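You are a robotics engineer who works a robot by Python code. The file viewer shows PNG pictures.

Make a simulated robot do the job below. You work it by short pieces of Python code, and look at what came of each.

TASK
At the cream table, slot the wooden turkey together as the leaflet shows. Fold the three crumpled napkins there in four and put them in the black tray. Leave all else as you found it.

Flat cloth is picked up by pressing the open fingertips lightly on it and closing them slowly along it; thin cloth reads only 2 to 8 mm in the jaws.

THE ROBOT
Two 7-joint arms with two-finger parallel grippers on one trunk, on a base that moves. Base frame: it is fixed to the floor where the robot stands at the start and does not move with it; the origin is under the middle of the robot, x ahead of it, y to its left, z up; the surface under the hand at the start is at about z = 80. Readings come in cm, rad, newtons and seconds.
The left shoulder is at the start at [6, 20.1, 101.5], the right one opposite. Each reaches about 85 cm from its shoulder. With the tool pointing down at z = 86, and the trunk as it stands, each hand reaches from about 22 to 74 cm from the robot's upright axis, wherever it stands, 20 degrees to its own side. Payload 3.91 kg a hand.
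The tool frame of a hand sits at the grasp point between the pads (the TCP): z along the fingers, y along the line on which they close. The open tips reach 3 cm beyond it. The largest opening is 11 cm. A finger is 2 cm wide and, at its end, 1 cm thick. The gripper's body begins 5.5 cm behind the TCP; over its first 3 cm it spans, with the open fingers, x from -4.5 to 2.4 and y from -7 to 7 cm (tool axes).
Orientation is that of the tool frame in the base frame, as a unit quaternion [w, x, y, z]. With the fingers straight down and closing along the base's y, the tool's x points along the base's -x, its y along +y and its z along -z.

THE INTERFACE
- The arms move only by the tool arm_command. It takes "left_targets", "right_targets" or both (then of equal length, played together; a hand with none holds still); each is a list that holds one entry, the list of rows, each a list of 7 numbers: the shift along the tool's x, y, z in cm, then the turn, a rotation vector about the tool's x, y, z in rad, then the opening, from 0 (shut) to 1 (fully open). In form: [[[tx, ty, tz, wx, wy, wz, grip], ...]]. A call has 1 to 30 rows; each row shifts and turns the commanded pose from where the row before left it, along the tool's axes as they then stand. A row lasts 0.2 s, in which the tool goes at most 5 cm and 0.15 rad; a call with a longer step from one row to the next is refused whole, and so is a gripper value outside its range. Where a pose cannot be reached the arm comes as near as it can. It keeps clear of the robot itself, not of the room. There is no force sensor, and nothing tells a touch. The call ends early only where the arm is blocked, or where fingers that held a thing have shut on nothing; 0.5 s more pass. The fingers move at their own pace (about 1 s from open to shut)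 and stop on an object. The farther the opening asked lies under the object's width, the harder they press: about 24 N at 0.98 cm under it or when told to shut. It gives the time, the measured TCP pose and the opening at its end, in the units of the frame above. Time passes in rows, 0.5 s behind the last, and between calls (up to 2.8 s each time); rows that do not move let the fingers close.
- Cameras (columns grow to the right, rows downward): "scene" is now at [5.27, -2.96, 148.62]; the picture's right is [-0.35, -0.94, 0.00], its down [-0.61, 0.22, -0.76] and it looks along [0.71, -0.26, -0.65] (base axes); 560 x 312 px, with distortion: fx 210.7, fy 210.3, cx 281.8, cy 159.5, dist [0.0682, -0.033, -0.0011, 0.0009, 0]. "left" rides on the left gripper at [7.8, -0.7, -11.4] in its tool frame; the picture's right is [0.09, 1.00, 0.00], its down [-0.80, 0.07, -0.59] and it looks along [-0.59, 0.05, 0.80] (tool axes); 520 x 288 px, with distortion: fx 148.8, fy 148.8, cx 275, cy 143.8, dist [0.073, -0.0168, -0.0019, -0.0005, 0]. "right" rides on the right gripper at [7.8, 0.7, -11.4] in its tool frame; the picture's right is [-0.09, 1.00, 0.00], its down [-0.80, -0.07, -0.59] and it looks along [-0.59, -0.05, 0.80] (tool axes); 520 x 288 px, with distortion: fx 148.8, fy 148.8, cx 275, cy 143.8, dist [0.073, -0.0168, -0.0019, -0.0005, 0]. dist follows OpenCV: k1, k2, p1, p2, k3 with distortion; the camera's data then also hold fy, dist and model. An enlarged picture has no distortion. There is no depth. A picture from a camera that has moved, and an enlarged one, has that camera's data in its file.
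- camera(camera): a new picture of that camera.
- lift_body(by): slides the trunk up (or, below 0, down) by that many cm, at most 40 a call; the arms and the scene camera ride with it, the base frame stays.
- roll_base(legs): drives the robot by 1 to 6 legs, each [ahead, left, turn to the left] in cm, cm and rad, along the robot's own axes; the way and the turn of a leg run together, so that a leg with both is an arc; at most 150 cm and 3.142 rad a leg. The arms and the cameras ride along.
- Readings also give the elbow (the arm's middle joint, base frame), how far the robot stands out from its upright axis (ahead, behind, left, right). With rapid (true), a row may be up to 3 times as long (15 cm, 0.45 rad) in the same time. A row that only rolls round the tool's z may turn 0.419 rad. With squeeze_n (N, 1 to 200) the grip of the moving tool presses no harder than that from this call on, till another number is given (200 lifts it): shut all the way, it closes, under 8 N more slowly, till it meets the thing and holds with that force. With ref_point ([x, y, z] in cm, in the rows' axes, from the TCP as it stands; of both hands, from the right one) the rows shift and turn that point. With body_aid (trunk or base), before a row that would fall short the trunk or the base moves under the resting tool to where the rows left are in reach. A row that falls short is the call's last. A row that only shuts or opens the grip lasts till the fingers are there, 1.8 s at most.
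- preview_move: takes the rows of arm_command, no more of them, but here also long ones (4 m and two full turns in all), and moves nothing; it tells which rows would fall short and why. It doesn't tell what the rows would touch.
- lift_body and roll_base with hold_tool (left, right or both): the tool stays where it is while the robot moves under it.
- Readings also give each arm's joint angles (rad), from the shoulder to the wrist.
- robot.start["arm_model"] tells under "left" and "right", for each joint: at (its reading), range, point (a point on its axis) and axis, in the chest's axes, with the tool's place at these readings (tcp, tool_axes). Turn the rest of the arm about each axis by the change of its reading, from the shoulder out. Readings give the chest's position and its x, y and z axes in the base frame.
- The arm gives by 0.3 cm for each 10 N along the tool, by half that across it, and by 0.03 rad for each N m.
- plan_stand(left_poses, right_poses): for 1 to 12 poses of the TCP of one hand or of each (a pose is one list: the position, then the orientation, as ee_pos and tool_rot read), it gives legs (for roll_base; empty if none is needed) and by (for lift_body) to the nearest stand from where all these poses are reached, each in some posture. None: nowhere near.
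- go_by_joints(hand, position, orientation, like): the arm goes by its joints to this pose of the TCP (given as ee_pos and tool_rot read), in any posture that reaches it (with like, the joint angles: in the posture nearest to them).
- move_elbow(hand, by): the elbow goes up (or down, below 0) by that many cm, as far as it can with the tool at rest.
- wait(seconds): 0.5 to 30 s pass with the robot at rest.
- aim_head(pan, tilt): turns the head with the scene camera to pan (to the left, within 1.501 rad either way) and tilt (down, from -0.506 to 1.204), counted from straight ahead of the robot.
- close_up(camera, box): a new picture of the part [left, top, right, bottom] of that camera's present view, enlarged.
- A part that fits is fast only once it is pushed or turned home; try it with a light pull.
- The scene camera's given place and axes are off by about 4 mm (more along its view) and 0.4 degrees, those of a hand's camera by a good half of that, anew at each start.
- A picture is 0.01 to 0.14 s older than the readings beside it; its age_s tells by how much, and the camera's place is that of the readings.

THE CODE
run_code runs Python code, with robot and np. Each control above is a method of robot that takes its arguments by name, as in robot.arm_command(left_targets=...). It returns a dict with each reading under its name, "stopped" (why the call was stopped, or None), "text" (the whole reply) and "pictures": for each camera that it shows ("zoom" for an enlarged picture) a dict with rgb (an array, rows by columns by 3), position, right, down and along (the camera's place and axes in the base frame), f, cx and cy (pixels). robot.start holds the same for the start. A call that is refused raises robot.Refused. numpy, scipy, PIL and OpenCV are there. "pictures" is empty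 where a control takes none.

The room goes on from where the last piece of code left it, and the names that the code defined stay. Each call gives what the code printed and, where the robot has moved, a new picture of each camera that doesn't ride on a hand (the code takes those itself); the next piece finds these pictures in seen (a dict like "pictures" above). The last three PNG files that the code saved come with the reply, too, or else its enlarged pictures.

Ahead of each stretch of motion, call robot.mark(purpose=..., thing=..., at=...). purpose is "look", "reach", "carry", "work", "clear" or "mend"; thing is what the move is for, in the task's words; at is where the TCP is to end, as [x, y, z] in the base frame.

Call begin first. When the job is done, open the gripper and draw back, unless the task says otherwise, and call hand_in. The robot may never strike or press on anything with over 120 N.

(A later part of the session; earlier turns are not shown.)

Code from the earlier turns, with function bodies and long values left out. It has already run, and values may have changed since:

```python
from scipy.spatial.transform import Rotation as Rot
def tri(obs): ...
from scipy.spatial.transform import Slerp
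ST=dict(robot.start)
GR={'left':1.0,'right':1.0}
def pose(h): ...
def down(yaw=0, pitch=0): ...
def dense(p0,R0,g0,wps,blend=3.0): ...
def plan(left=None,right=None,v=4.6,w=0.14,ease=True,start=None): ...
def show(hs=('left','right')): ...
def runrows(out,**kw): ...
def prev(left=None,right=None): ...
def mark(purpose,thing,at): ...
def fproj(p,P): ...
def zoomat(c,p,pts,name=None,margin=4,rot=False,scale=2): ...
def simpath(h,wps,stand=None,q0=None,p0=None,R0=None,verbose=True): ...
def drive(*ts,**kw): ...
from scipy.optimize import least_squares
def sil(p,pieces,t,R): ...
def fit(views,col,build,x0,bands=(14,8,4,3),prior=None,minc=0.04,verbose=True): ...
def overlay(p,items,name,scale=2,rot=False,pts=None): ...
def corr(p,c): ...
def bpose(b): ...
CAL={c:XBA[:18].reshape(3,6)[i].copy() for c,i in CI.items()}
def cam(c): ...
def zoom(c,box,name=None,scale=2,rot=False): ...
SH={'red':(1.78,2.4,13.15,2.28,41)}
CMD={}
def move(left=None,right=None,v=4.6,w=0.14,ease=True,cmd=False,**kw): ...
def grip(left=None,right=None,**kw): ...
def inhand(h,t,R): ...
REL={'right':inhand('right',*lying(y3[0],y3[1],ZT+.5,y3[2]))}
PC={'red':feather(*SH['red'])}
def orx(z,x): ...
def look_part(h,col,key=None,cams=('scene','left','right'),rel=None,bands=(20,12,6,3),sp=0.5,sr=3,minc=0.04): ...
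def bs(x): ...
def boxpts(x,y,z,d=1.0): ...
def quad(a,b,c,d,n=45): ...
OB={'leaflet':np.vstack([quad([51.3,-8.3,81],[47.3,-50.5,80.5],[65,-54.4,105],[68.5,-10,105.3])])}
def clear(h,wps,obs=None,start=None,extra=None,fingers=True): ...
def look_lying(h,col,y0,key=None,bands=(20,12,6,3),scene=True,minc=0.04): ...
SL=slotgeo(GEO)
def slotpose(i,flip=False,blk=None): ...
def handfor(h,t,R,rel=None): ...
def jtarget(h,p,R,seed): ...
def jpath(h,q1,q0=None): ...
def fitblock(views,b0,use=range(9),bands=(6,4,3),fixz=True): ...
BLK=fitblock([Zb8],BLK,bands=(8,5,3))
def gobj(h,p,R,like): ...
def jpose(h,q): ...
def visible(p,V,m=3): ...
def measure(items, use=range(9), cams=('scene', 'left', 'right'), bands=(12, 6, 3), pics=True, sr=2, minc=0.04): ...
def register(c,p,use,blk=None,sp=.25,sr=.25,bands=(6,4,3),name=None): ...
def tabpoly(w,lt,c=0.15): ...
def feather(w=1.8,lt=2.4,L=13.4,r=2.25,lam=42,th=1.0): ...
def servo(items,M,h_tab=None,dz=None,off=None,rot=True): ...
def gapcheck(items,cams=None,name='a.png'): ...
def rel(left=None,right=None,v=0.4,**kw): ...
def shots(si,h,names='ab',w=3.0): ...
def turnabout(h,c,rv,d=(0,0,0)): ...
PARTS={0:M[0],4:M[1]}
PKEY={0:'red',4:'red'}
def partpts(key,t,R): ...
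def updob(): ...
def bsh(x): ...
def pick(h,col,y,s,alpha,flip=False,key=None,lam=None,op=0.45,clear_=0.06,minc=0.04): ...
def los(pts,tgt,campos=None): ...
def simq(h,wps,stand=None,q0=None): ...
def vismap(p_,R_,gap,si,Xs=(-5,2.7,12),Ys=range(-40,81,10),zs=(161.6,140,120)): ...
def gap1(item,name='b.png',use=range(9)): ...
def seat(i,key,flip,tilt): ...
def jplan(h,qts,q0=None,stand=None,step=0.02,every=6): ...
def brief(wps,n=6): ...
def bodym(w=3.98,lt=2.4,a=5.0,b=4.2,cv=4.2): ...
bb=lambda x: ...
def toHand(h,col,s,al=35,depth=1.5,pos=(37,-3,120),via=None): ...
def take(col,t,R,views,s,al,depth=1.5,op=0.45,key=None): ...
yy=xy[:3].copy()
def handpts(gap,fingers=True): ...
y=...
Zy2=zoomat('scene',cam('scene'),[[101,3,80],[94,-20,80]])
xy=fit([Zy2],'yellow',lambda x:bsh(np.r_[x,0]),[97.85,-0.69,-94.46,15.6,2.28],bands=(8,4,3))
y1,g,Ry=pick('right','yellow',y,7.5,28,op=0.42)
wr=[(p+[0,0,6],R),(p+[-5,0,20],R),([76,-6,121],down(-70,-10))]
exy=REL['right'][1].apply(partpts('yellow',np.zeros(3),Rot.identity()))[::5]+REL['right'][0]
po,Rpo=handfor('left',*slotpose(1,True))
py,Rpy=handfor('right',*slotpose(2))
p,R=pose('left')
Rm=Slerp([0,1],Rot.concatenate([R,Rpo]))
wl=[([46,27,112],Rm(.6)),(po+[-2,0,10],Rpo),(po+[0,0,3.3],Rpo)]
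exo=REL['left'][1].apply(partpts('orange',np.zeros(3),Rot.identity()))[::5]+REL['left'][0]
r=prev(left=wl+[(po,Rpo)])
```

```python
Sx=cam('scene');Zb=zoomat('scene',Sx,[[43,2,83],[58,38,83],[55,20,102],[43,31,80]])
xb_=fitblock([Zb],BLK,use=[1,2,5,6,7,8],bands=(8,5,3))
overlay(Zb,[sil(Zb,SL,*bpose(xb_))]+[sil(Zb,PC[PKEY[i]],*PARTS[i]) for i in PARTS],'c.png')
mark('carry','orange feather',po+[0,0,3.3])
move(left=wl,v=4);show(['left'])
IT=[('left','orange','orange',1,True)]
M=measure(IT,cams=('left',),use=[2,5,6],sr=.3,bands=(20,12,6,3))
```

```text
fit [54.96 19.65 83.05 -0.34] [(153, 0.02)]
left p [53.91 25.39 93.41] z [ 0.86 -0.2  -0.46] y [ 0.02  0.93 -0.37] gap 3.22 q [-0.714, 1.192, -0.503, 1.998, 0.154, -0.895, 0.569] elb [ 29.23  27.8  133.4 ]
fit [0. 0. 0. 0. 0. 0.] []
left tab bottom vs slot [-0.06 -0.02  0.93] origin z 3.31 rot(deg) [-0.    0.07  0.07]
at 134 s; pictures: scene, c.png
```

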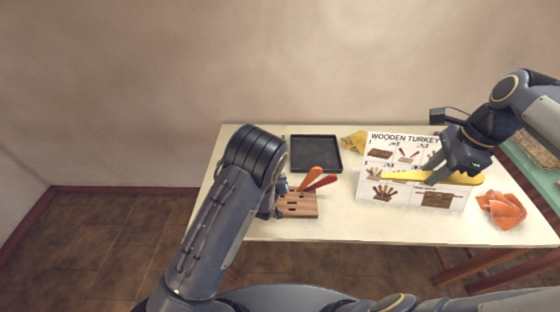

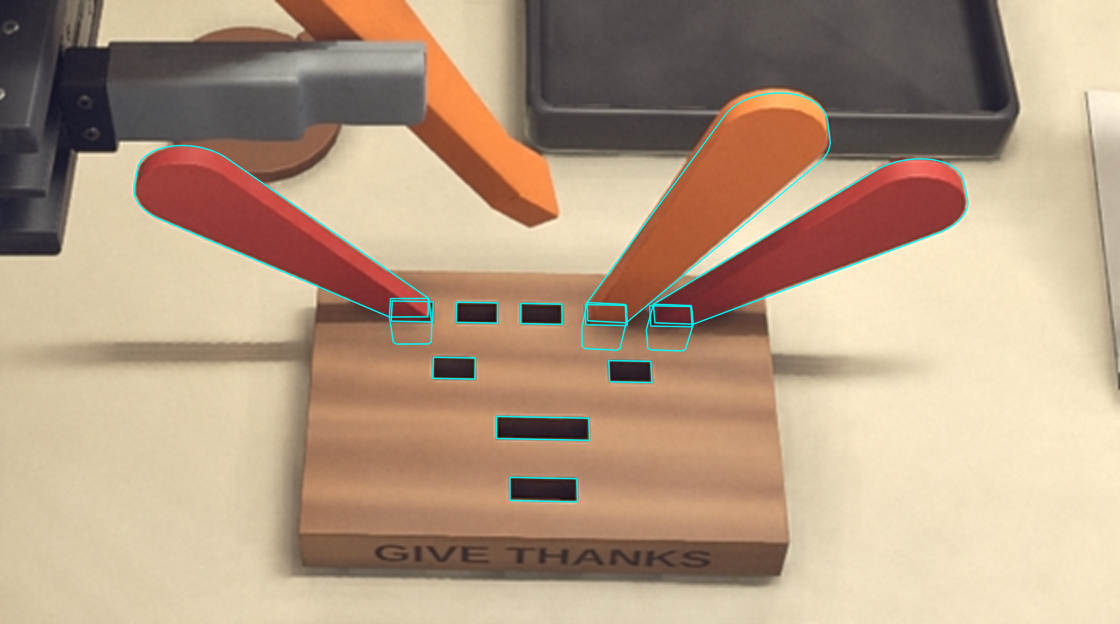

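```python
p=cam('left');print([fproj(p,[slotpose(i)[0]])[0].round(0) for i in(0,1,2,3,5,6)])
z=zoom('left',[200,0,360,90],'a.png',2,True)
```

```text
[array([331.,  34.]), array([302.,  18.]), array([271.,  -1.]), array([238., -20.]), array([323.,  -8.]), array([213., -75.])]
at 134 s; pictures: a.png
```

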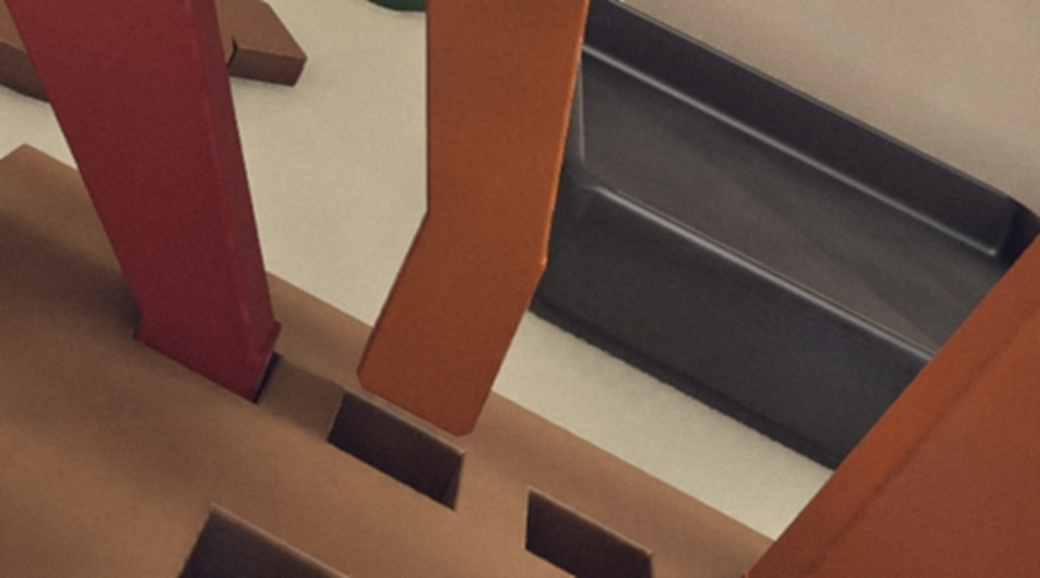

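```python
M=measure(IT,cams=('left',),use=[1,2,5],sr=.3,bands=(20,12,6,3),pics=False)
REL['left']=inhand('left',*M[0])
T=servo(IT,M,0.25);mark('work','orange feather',T['left'][0])
if np.linalg.norm(T['left'][0]-pose('left')[0])<1.3:
    move(left=[T['left']],v=0.6,w=0.03)
    M=measure(IT,cams=('left',),use=[2,5],sr=.3,bands=(10,6,3));gap1(IT[0],use=[2,5])
```

```text
left reg [0.15 0.   0.05 0.71 0.18 0.05] 182 0.18
fit [ 0.45  0.1  -0.38  0.09 -0.02 -0.1 ] [(127, 0.25), (165, 0.24)]
left tab bottom vs slot [0.38 0.08 0.55] origin z 2.93 rot(deg) [-0.11  0.17  0.04]
fit [0. 0. 0. 0. 0. 0.] []
left tab bottom vs slot [ 0.   -0.02  0.26] origin z 2.64 rot(deg) [-0.05  0.16 -0.05]
k 1.608933525739451 ky -0.18015368380024394
at 135 s; pictures: scene, b.png
```

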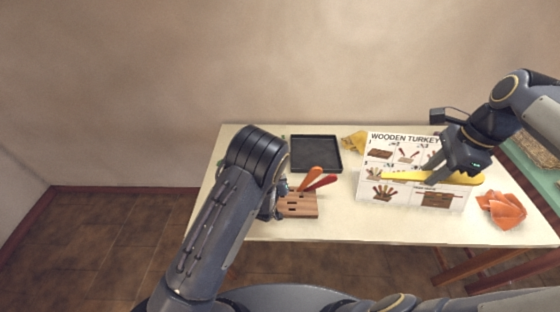

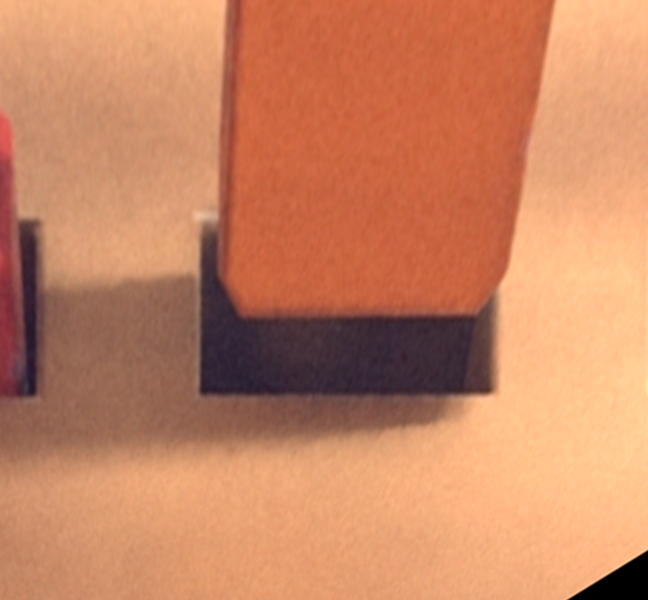

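```python
CAL['left']=CAL['left']+np.array([0.12,-0.07,-0.22,-0.1,0,0.3]);CAL['right']=CAL['right']+np.array([0.06,-0.24,-0.13,-0.12,0.15,0.3])
register.__defaults__=(None,.08,.1,(6,4,3),None)
p=cam('left');print([fproj(p,[slotpose(i)[0]])[0].round(0) for i in(0,1,2,3,5,6)])
M=measure(IT,cams=('left',),use=[1,2,5],sr=.3,bands=(20,12,6,3))
```

```text
[array([326.,  42.]), array([298.,  27.]), array([268.,  10.]), array([237.,  -8.]), array([318.,   6.]), array([213., -56.])]
left reg [-0.03 -0.1   0.24  0.01 -0.86  1.34] 93 0.63
fit [ 0.12 -0.06  0.08 -0.76 -0.37  1.66] [(133, 0.37), (197, 0.27)]
left tab bottom vs slot [ 0.16 -0.01  0.34] origin z 2.72 rot(deg) [ 1.61 -0.61 -0.43]
at 135 s; pictures: a.png
```

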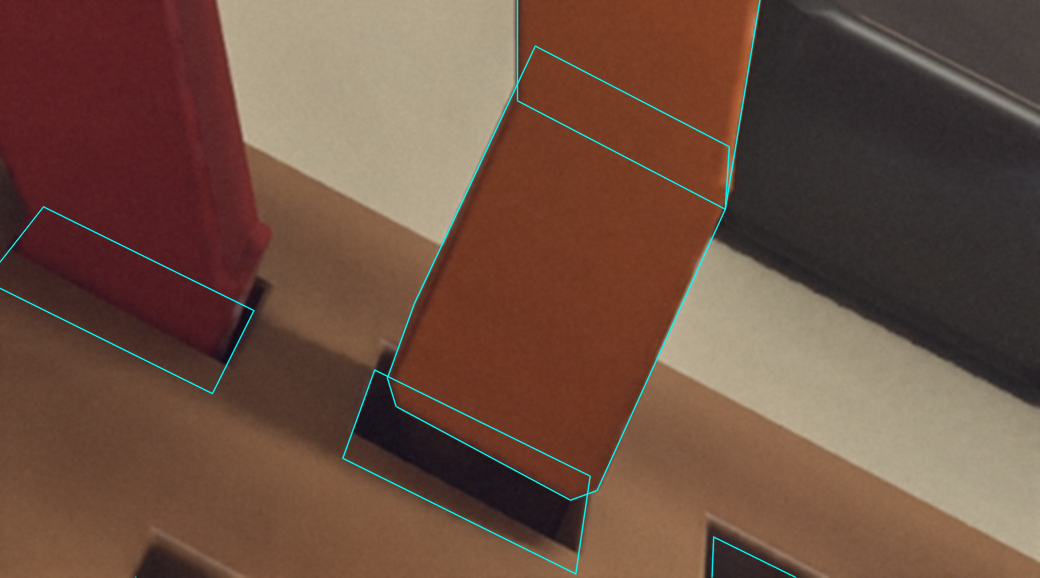

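```python
p=cam('left');Zc=zoom('left',[240,0,345,58],'a.png',3,True)
```

```text
at 135 s; pictures: a.png
```

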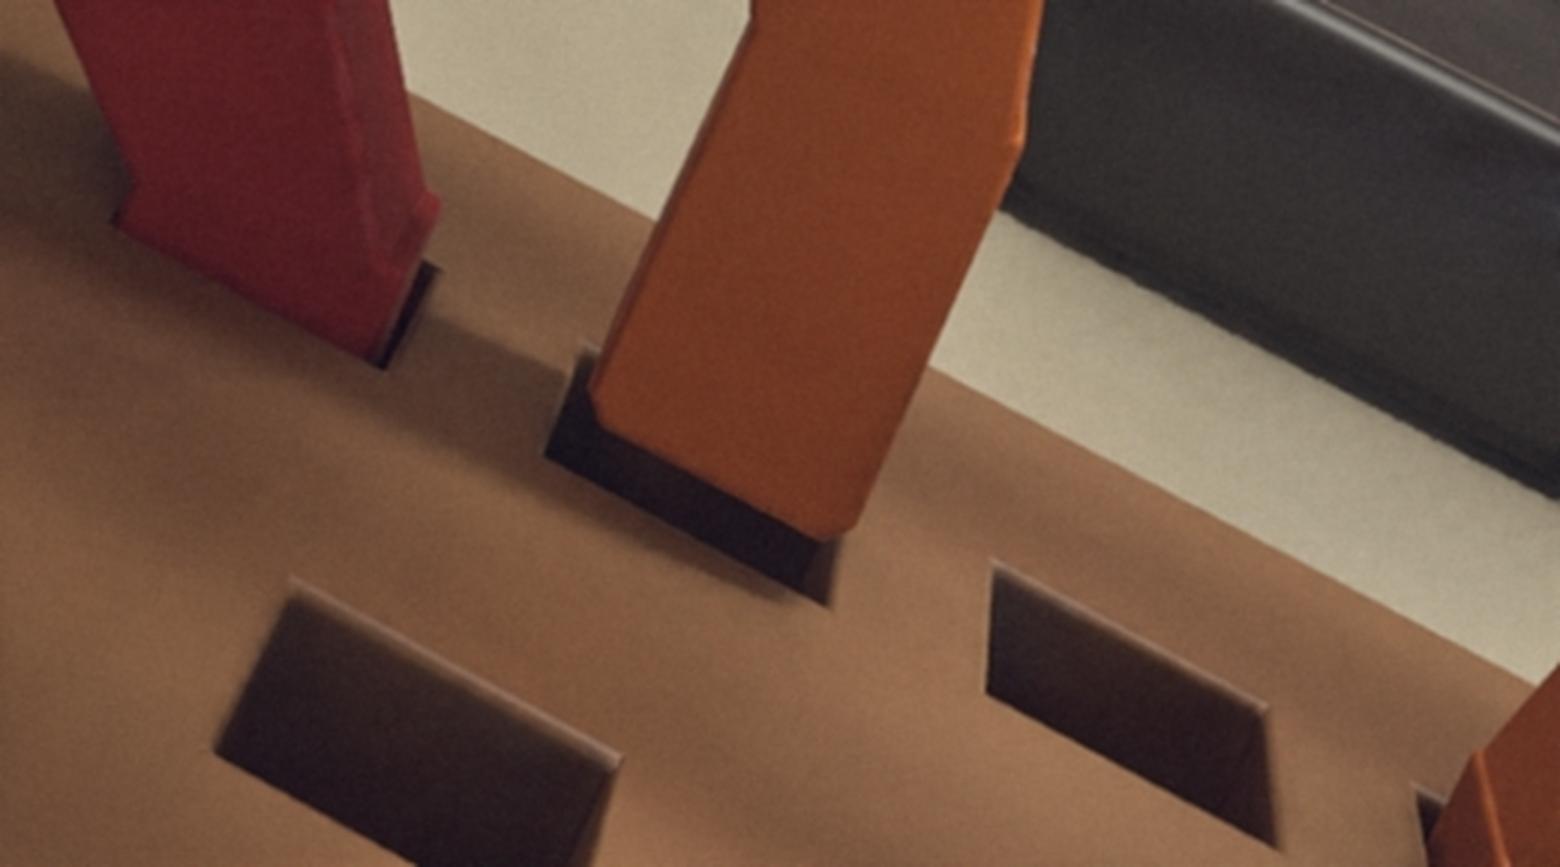

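```python
def unrot(uv,p,s):
    h,w=p['rgb'].shape[:2];uv=np.array(uv,float);return (np.array([w*s-1,h*s-1])-uv+.5)/s-.5
def pnp(z,obs,s=3,sp=.25,sr=.3):
    tB,RB=bpose(BLK);P=np.array([RB.apply(SL[i][k])+tB for i,k,_ in obs]);U=unrot([o[2] for o in obs],z,s)
    o=least_squares(lambda x:np.r_[((fproj(corr(z,x),P)-U)/0.7).ravel(),x[:3]/sp,x[3:]/sr],np.zeros(6));print('pnp',o.x,np.abs(o.fun[:-6]).mean()*.7);return o.x
obs=[(0,3,(110,220)),(0,0,(385,370)),(0,1,(442,268)),(1,3,(545,455)),(1,0,(831,608)),(1,2,(584,347)),(2,3,(987,691)),(2,0,(1281,850)),(2,2,(994,566)),(2,1,(1268,710)),(5,3,(214,751)),(5,2,(296,585)),(5,1,(622,760)),(3,2,(1416,788))]
xr=pnp(Zc,obs)
_register=register
FORCE={}
def register(c,p,use,*a,**k):
    if c in FORCE: return FORCE[c],True
    return _register(c,p,use,*a,**k)
FORCE['left']=xr
M=measure(IT,cams=('left',),sr=.3,bands=(20,12,6,3));FORCE.clear()
```

```text
pnp [ 0.15  0.07 -0.09  0.1  -0.42 -0.22] 0.7133334893100882
fit [-0.25  0.04  0.14 -0.51 -0.25  0.05] [(133, 0.31), (197, 0.27)]
left tab bottom vs slot [-0.23  0.02  0.4 ] origin z 2.78 rot(deg) [-0.   -0.35 -0.3 ]
at 135 s; pictures: a.png
```

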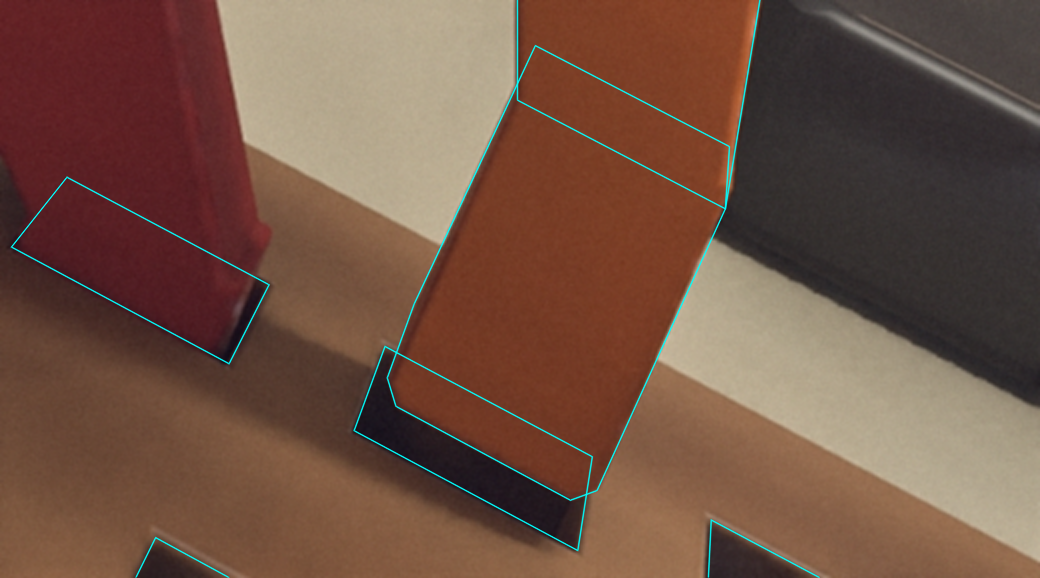

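```python
REL['left']=inhand('left',*M[0])
rel(left=[[0.23,-.02,-.15],[0,0,-.6]],v=0.25)
cam('left');zoom('left',[240,10,345,68],'a.png',2,True);
```

```text
left moved [ 0.25  0.   -0.78] turn [0. 0. 0.] gap 3.22
at 136 s; pictures: scene, a.png
```

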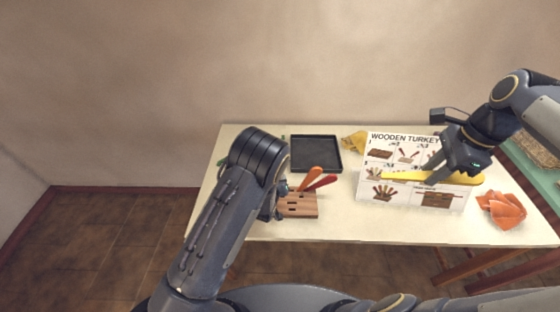

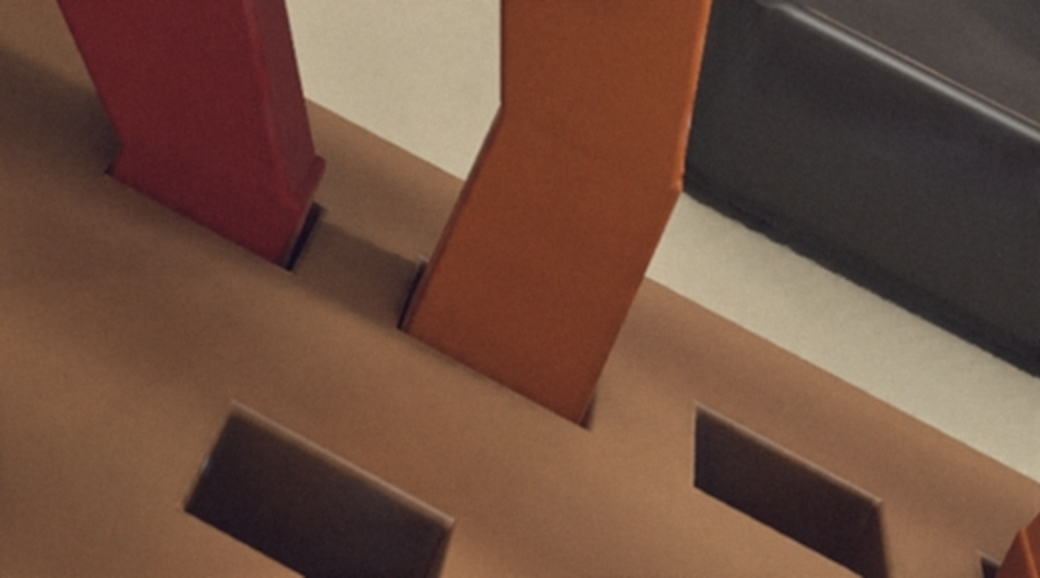

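```python
mark('work','orange feather',pose('left')[0]-[0,0,2.1])
p0=pose('left')[0];rel(left=[[0,0,-1.75],[0,-.08,-.4]],v=0.4)
cam('left');zoom('left',[240,30,345,88],'a.png',2,True)
seat(1,'orange',True,3)
if pose('left')[0][2]-p0[2]<-1.7:
    p,R=pose('left');z=R.apply([0,0,1]);mark('clear','orange feather',p-8*z)
    rel(left=[0,.08,.25],v=.4);grip(left=0.43)
    Rw_=down(-70,58);Rm=Slerp([0,1],Rot.concatenate([R,Rw_]))
    wl=[(p-5*z,R,0.45),(p-8*z+[0,4,1],Rm(.2),.5),([45,43,96],Rw_,0.55)]
    simpath('left',wl);clear('left',wl[1:],start=wl[0][:2]);r=prev(left=wl)
    qt,e=jtarget('right',py+[-3,-1,12],Rpy,[0.6,0.9,0.5,2.1,0.3,-.9,-.5]);print(qt,e)
    q_a=np.array([0.8,0.1,0.6,2.1,0.2,0.2,0.2]);wr,q=jplan('right',[q_a,qt]);brief(wr);wr+=[(py+[0,0,3.3],Rpy)]
    print(q);simpath('right',wr[-2:]+[(py,Rpy)],q0=simpath('right',wr[:-2],verbose=False));clear('right',wr+[(py,Rpy)],extra=exy);r=prev(right=wr)
```

```text
left off by [0.07 0.09 0.35]
left moved [ 0.07  0.01 -1.8 ] turn [-0.36 -0.37  0.08] gap 3.22
left moved [-0.03 -0.02  0.  ] turn [ 0.23  0.2  -0.01] gap 3.22
gaps 4.72 3.18
left [49.5 26.3 92.8] err 0.00 q [-0.73  1.21 -0.48  2.13  0.18 -1.04  0.58] elb [ 29.  27. 133.] wr [ 32.  31. 102.] leaf 42.8 margin 0.53
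left [46.9 30.9 95.2] err 0.00 q [-0.61  1.11 -0.63  2.28 -0.28 -1.21  0.56] elb [ 30.  32. 135.] wr [ 30.  39. 104.] leaf 45.0 margin 0.38
left [45. 43. 96.] err 0.00 q [-0.26  1.11 -1.09  1.87 -1.54 -1.59  0.35] elb [ 35.  41. 131.] wr [ 39.  59. 107.] leaf 48.9 margin 0.39
{'leaflet': (np.float64(32.4), array([49.1, 27.1, 93.2]), array([ 1. , -3.4,  3. ])), 'turkey': (np.float64(2.2), array([49.1, 27.1, 93.2]), array([-1. ,  2.4,  3. ])), 'block': (np.float64(6.8), array([49.1, 27.1, 93.2]), array([1. , 3.4, 3. ])), 'tray': (np.float64(19.9), array([49.1, 27.1, 93.2]), array([ 0.5, -2.4,  3. ])), 'wall': (np.float64(52.8), array([49.1, 27.1, 93.2]), array([-1. ,  3.4,  3. ]))}
10 rows: every row is in reach
[-0.01  0.91  0.61  2.17  0.75 -1.29 -0.88] 5.612416230597567e-14
   [ 38. -12. 120.] [ 0.1  0.2 -1. ] [0.2 1.  0.2]
   [ 43.  -8. 116.] [ 0.4  0.3 -0.9] [-0.3  0.9  0.1]
   [ 47.  -5. 114.] [ 0.6  0.3 -0.7] [-0.6  0.8 -0.2]
   [ 52.   2. 114.] [ 0.8  0.3 -0.5] [-0.6  0.7 -0.5]
   [ 55.  11. 114.] [ 0.9  0.4 -0.3] [-0.5  0.6 -0.6]
   [ 54.  16. 111.] [ 0.9  0.2 -0.3] [-0.4  0.4 -0.8]
   [ 50.  19. 105.] [ 0.9  0.  -0.4] [-0.4  0.1 -0.9]
   [ 49.  19. 103.] [ 0.9  0.  -0.5] [-0.5 -0.  -0.9]
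[-0.28  0.84  0.29  2.17  0.77 -1.13 -0.69]
right [ 48.8  19.5 102.8] err 0.00 q [-0.3   0.84  0.28  2.17  0.77 -1.12 -0.68] elb [ 30.   2. 138.] wr [ 31.  19. 113.] leaf 35.5 margin 0.49
right [52.2 19.8 95.2] err 0.00 q [-0.24  1.09  0.21  2.01  0.61 -1.17 -0.58] elb [ 35.   4. 132.] wr [ 34.  20. 105.] leaf 35.2 margin 0.56
right [52.2 19.8 91.9] err 0.00 q [-0.22  1.19  0.18  1.97  0.55 -1.21 -0.54] elb [ 36.   5. 129.] wr [ 34.  20. 102.] leaf 36.4 margin 0.68
{'leaflet': (np.float64(17.8), array([ 50.1,  -0.9, 113.4]), array([-4.3, -2. ,  1.4])), 'turkey': (np.float64(1.1), array([52.2, 19.8, 91.9]), array([ 8., -1.,  8.])), 'block': (np.float64(0.1), array([52.2, 19.8, 91.9]), array([6.7, 0.4, 6.1])), 'tray': (np.float64(13.0), array([52.2, 19.8, 94.8]), array([8.4, 0.2, 8.1])), 'wall': (np.float64(46.3), array([ 54.7,  14.3, 112.6]), array([ 8., -1.,  8.]))}
21 rows: right hand would fall short: row 21 (row 21: the arm would meet the other arm; short by 2.5 cm and 0.017 rad; the last pose is in reach with the trunk moved by -5.0 cm; with body_aid the robot looks for a place from which the rows are in reach)
at 140 s; pictures: scene, a.png
```

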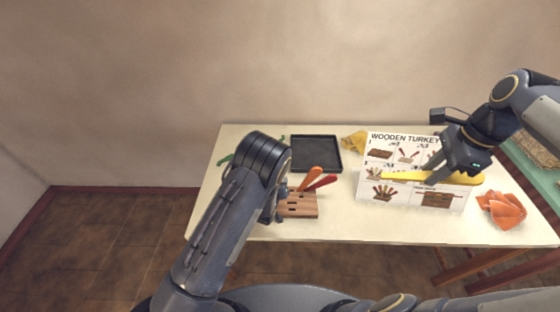

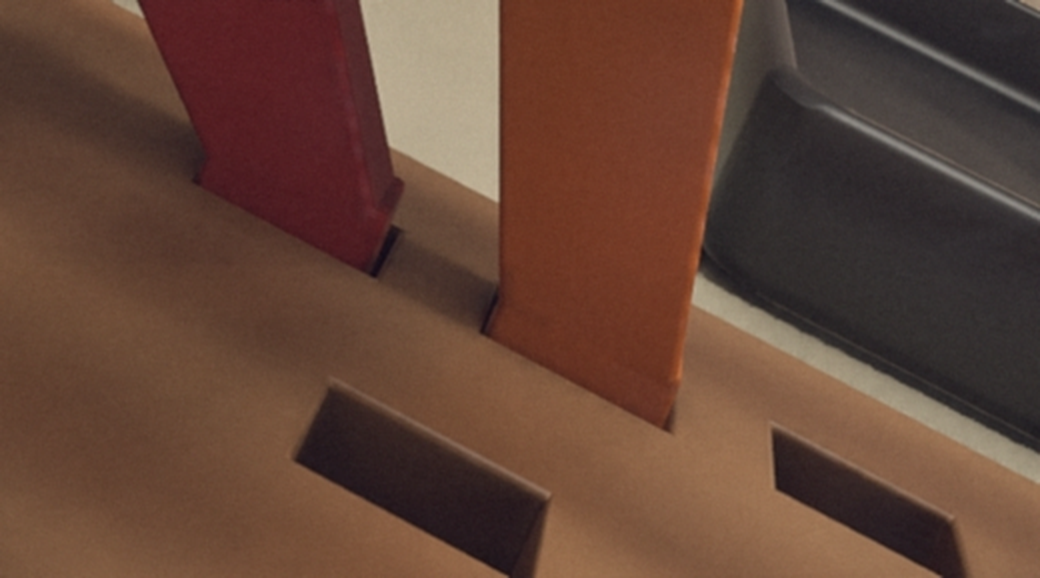

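```python
o=plan(left=wl);o2=plan(right=wr);n=len(o2['right']);print(len(o['left']),n)
def both(left=None,right=None,vl=4.6,vr=4.6,dl=0,dr=0,go=True):
    A=plan(left=left,v=vl)['left'];B=plan(right=right,v=vr)['right']
    A=[[0.]*6+[GR['left']]]*dl+A;B=[[0.]*6+[GR['right']]]*dr+B;n=max(len(A),len(B))
    A+=[[0.]*6+[A[-1][6]]]*(n-len(A));B+=[[0.]*6+[B[-1][6]]]*(n-len(B))
    if n<=30:
        r=robot.preview_move(left_targets=[A],right_targets=[B]);print(n,r['text'])
        if 'every row' not in r['text']: return None
    if not go: return None
    for h,w in(('left',left),('right',right)):
        P,Rs,G=dense(*pose(h),GR[h],w);CMD[h]=(P[-1],Rs[-1])
    return runrows({'left':A,'right':B})
mark('carry','yellow feather',py+[0,0,3.3])
if both(wl,wr,vl=3.5):
    show()
    IT=[('right','yellow','yellow',2,False)]
    for c,n in(('left','a'),('right','b')):
        p=cam(c);zoomat(c,p,[slotpose(i)[0]+d for i in(1,3,5,6) for d in([0,1,0],[0,-1,4])],n+'.png',rot=True,scale=3)
```

```text
12 24
24 every row is in reach
left p [44.97 42.97 95.95] z [ 0.29 -0.8  -0.53] y [ 0.94  0.35 -0.  ] gap 6.12 q [-0.276, 1.122, -1.105, 1.892, -1.527, -1.613, 0.34] elb [ 34.75  40.13 131.2 ]
right p [52.25 19.81 95.27] z [ 0.88  0.   -0.47] y [0.   1.   0.01] gap 3.18 q [-0.19, 1.096, 0.262, 2.026, 0.586, -1.21, -0.618] elb [ 35.26   2.6  131.  ]
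at 146 s; pictures: scene, a.png, b.png
```

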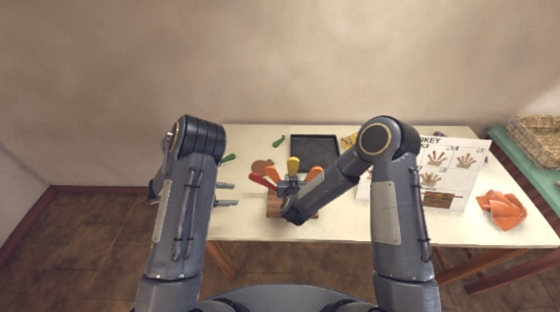

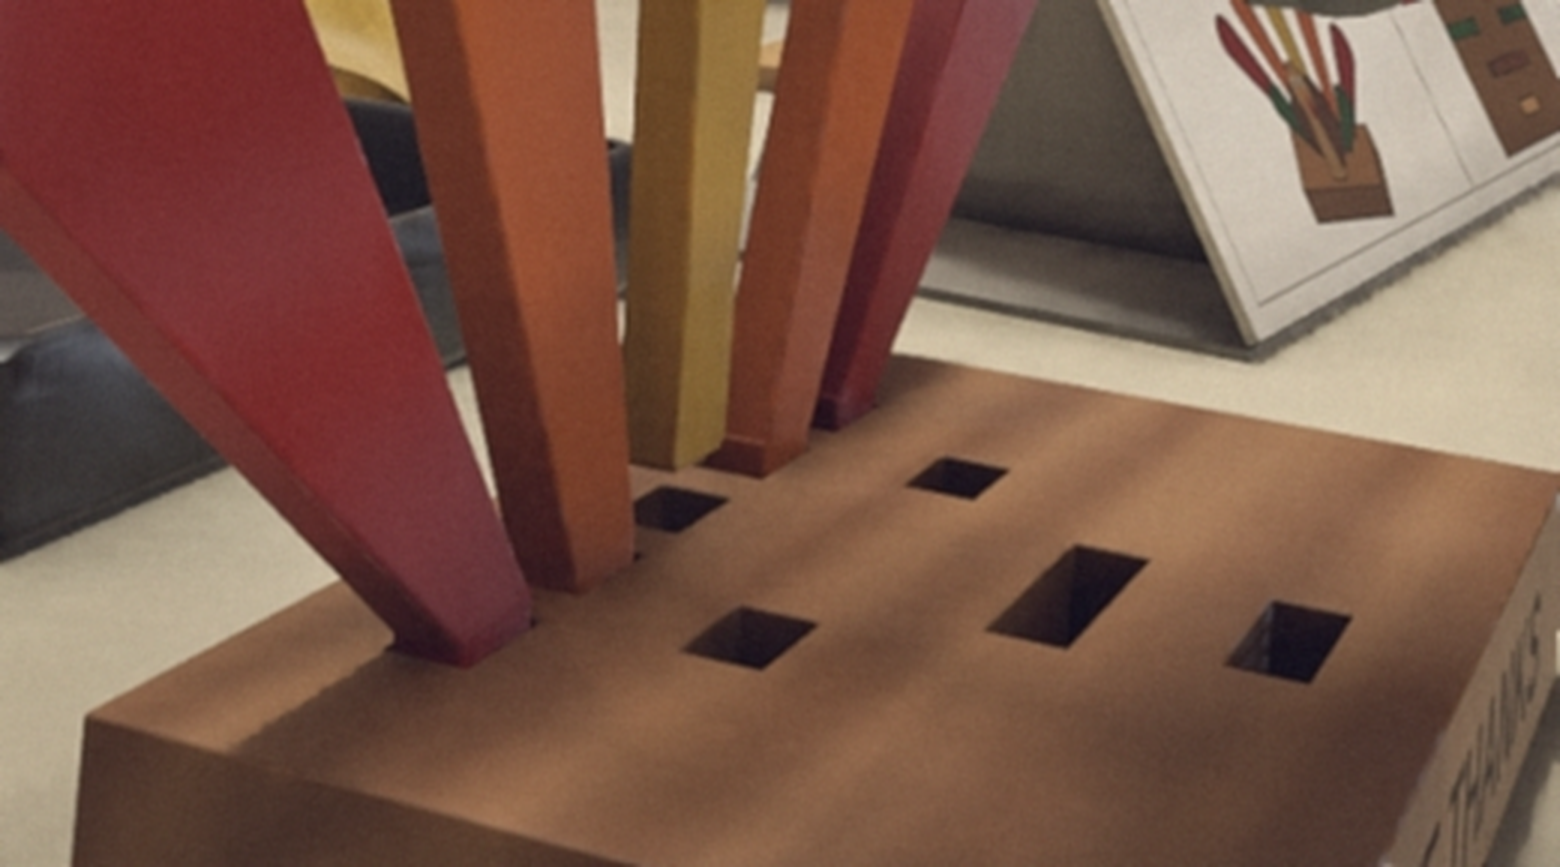

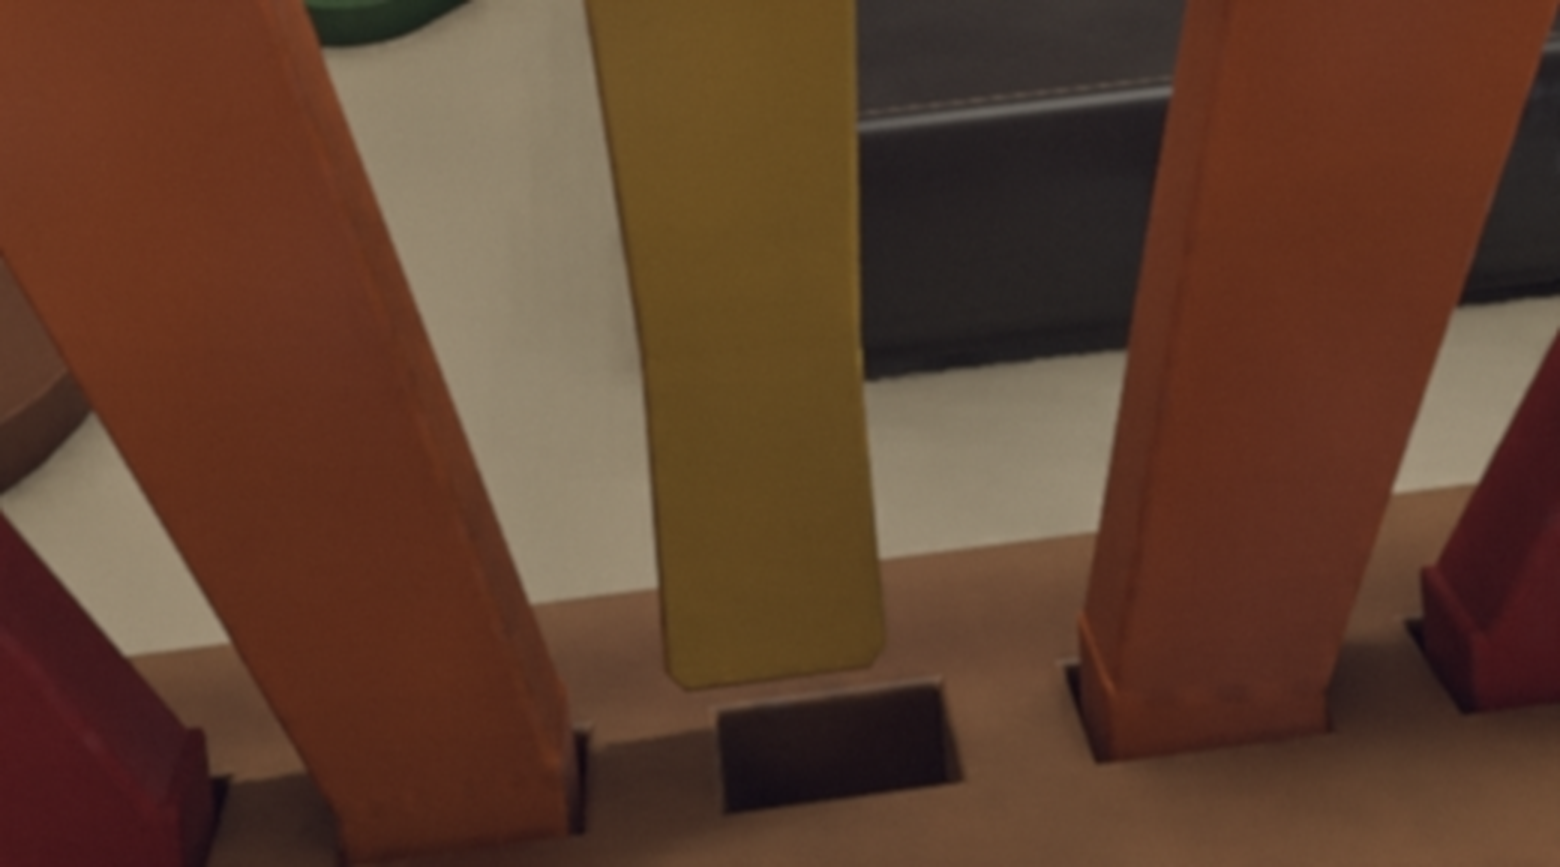

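```python
_register.__defaults__=(None,.2,.25,(6,4,3),None)
ZZ={}
for c in('left','right'):
    p=cam(c);ZZ[c]=zoomat(c,p,[slotpose(i)[0]+d for i in(1,3,5,6) for d in([0,1,0],[0,-1,4])])
xl,_=register('left',cam('left'),[5,6,7,8])
xr=pnp(ZZ['right'],[(2,3,(725,812)),(2,0,(962,780)),(2,2,(714,711)),(2,1,(941,682)),(1,0,(583,832)),(1,1,(592,728)),(3,3,(1097,762)),(3,2,(1062,664)),(4,3,(1466,713)),(4,2,(1404,622)),(0,1,(232,776))])
zl,zr=corr(ZZ['left'],xl),corr(ZZ['right'],xr);ts=slotpose(2)[0]
for a,b in[((676,470),(688,690)),((722,445),(871,667))]:
    X,e=tri([(zl,*unrot(a,zl,3)),(zr,*unrot(b,zr,3))]);print(X-ts,e)
FORCE.update(left=xl,right=xr);M=measure(IT,cams=('right',),sr=.3,bands=(20,12,6,3));FORCE.clear()
overlay(zl,[sil(zl,PC['yellow'],*M[0]),sil(zl,SL,*bpose(BLK))],'b.png',3,True);
```

```text
left reg [-0.05  0.03 -0.3   0.05 -0.23 -0.05] 217 0.24
pnp [ 0.2   0.22 -0.12 -0.03 -0.05  0.13] 0.36696008417945913
[-0.56  1.15  0.91] [np.float64(0.350854434174912), np.float64(0.7748074994569143)]
[-0.61 -0.31  0.93] [np.float64(0.1741198651379151), np.float64(0.39648825042010594)]
fit [-0.36  0.29 -0.03  0.06  0.01 -0.16] [(140, 0.24)]
right tab bottom vs slot [-0.31  0.4   1.  ] origin z 3.38 rot(deg) [ 0.33 -0.23  0.26]
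at 146 s; pictures: b.png
```

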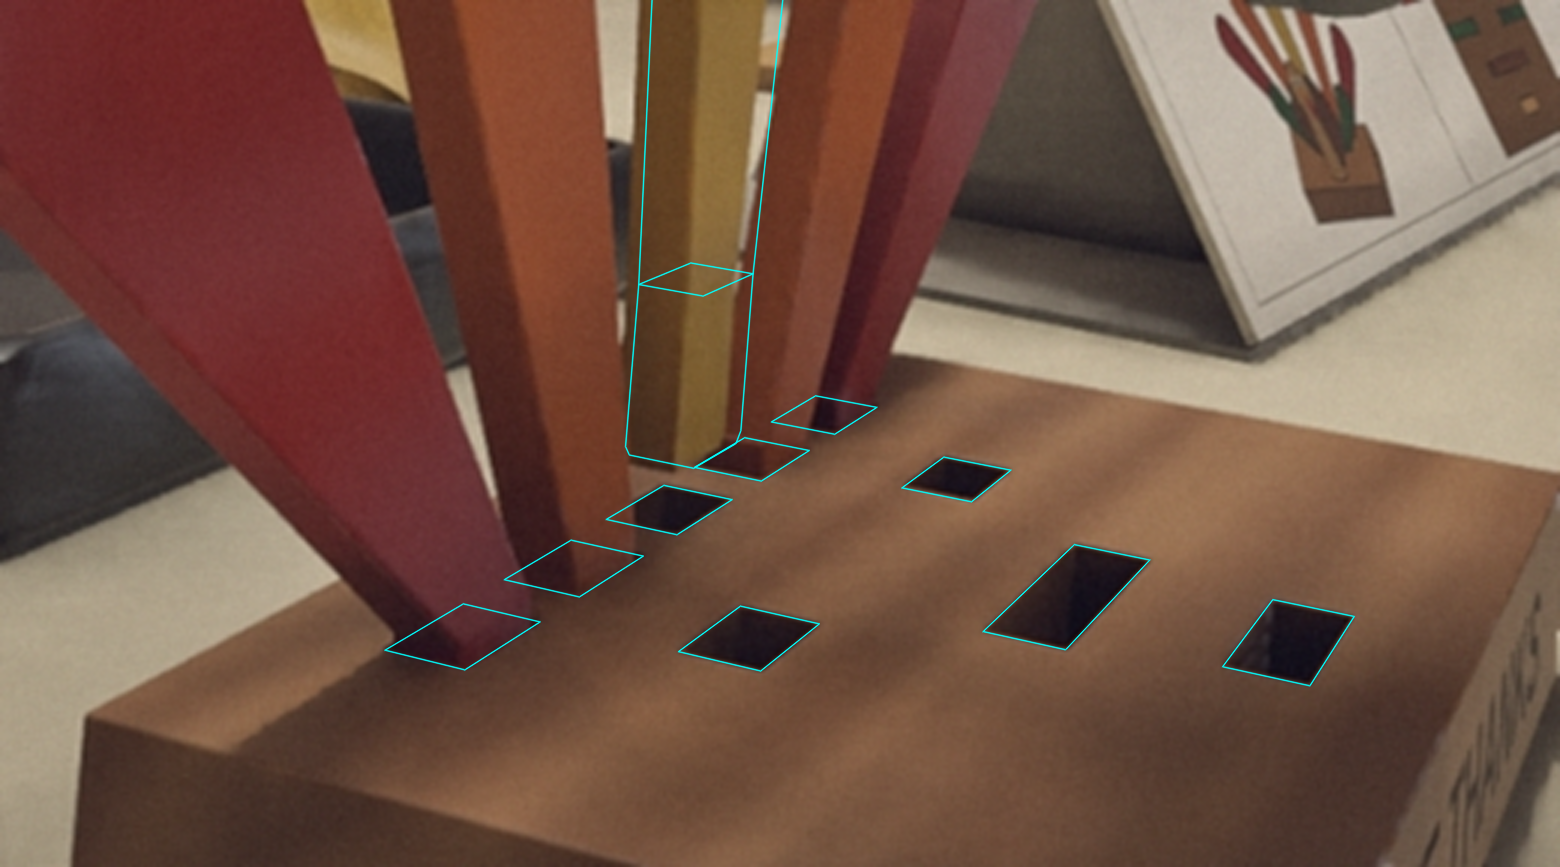

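```python
mark('work','yellow feather',pose('right')[0]-[0,.4,3])
rel(right=[[0.07,-.4,-.4],[0.015,-.02,-.3]],v=0.4)
def twoviews(si,own,other,w=4.2):
    ts=slotpose(si)[0];out={}
    for c,n in((other,'a'),(own,'b')):
        p=cam(c);out[c]=zoomat(c,p,[ts+[0,w,0],ts+[0,-w,0],ts+[0,0,1.5],ts+[-1,0,0]],n+'.png',rot=c!='scene',scale=3,margin=1)
    return out
ZZ=twoviews(2,'right','left')
```

```text
right moved [ 0.13 -0.36 -0.73] turn [ 0.02 -0.1   0.01] gap 3.18
at 147 s; pictures: scene, a.png, b.png
```

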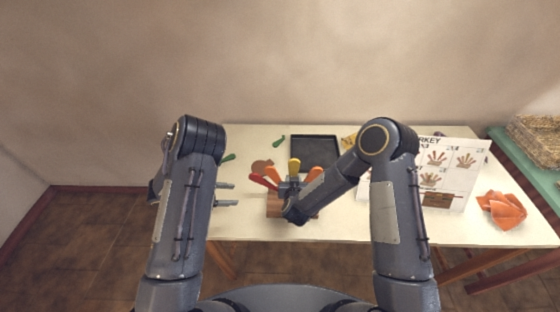

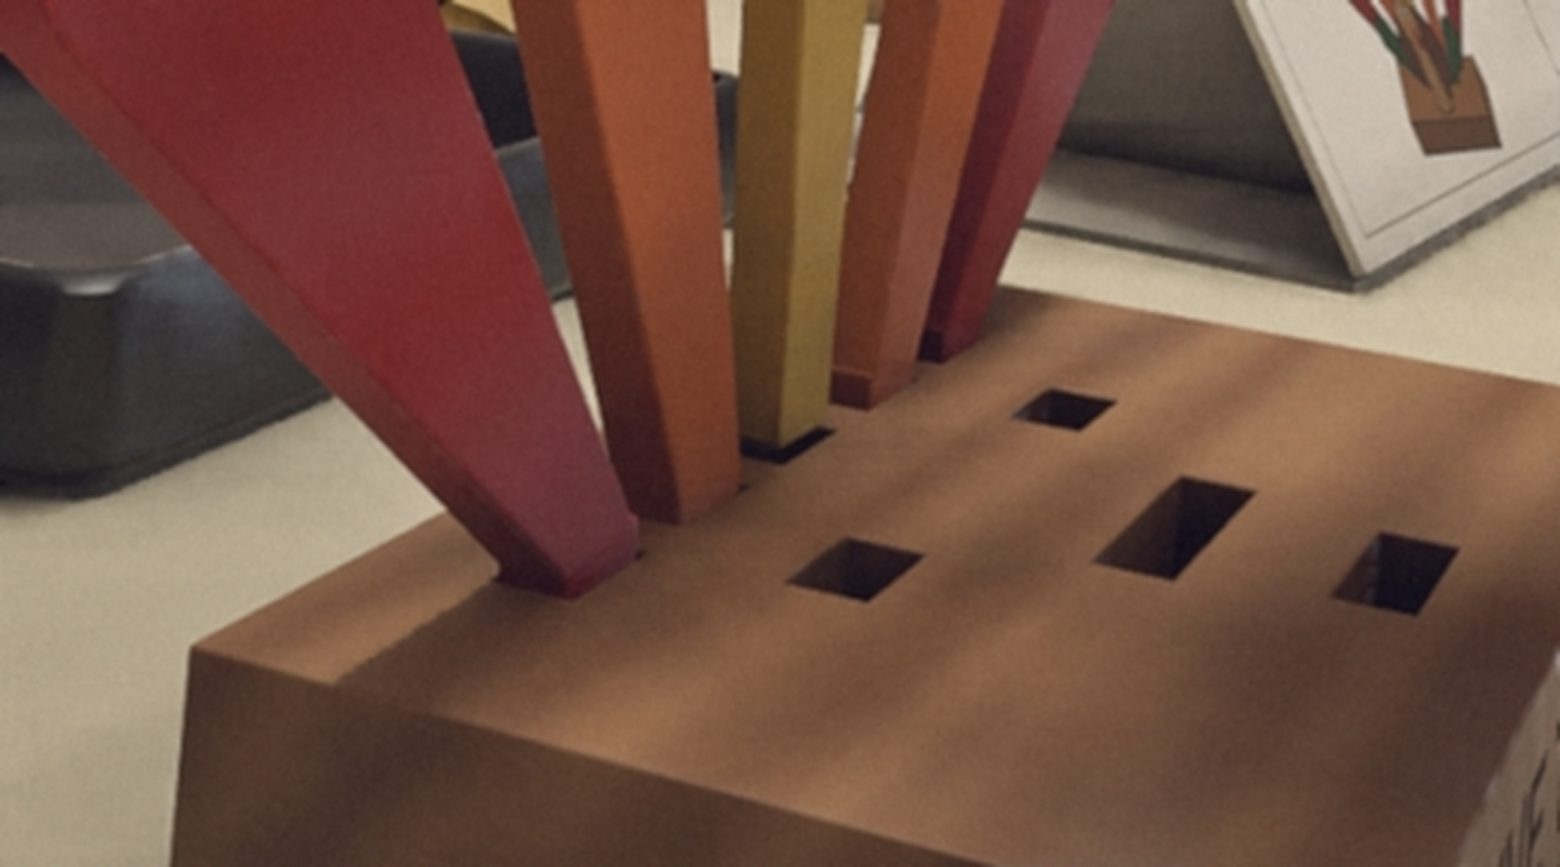

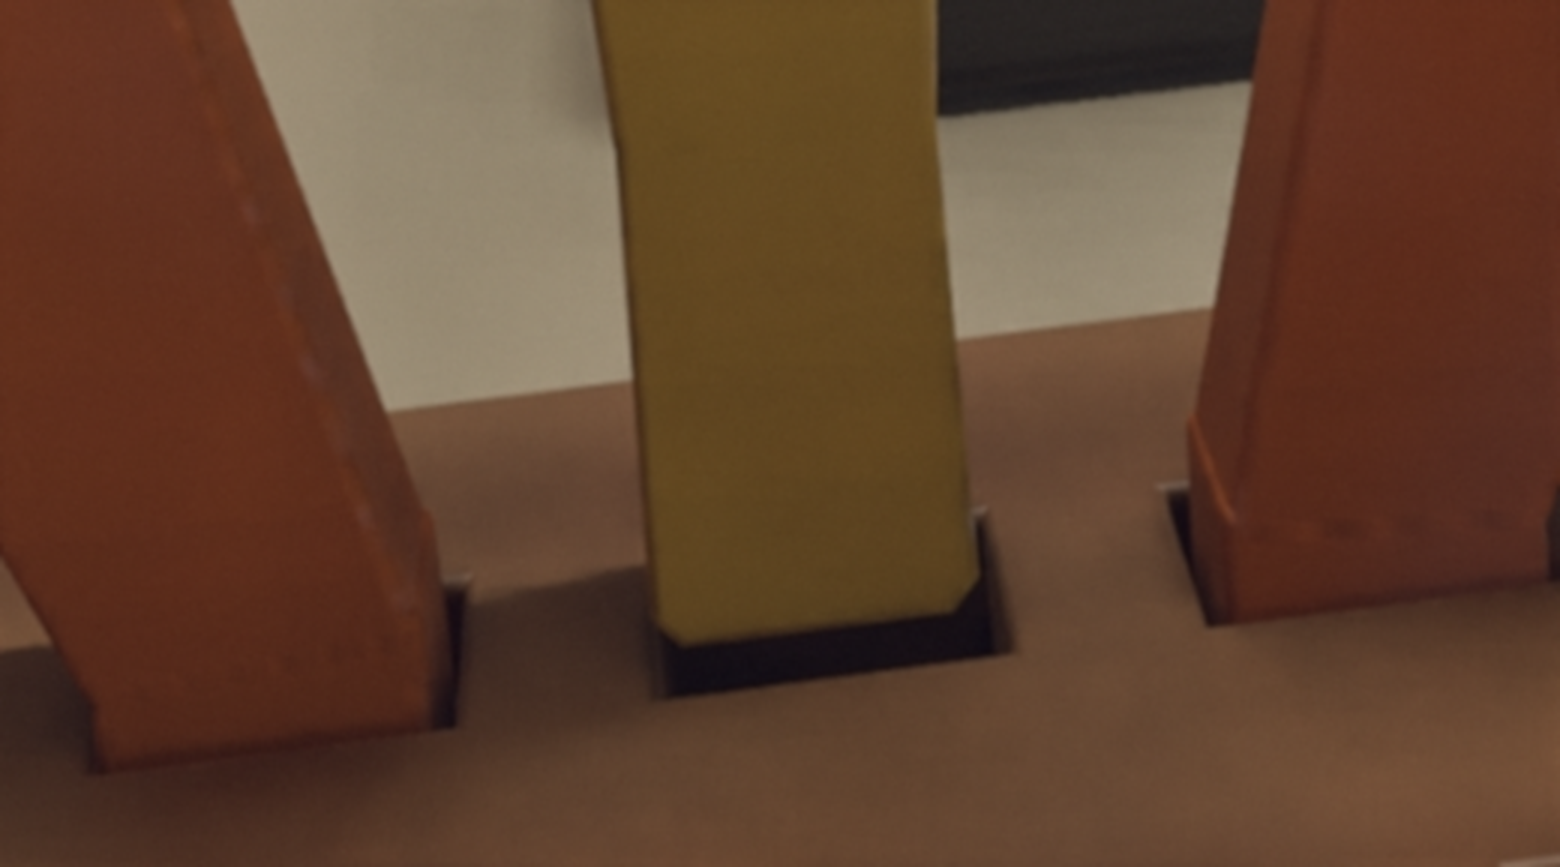

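```python
r=rel(right=[[0.015,-.05,-.05],[0,0,-.55]],v=0.25)
lag=pose('right')[0][2]-CMD['right'][0][2];print(lag)
ZZ=twoviews(2,'right','left')
```

```text
right moved [ 0.   -0.06 -0.59] turn [-0.02  0.1  -0.01] gap 3.18
0.009999999999990905
at 148 s; pictures: scene, a.png, b.png
```

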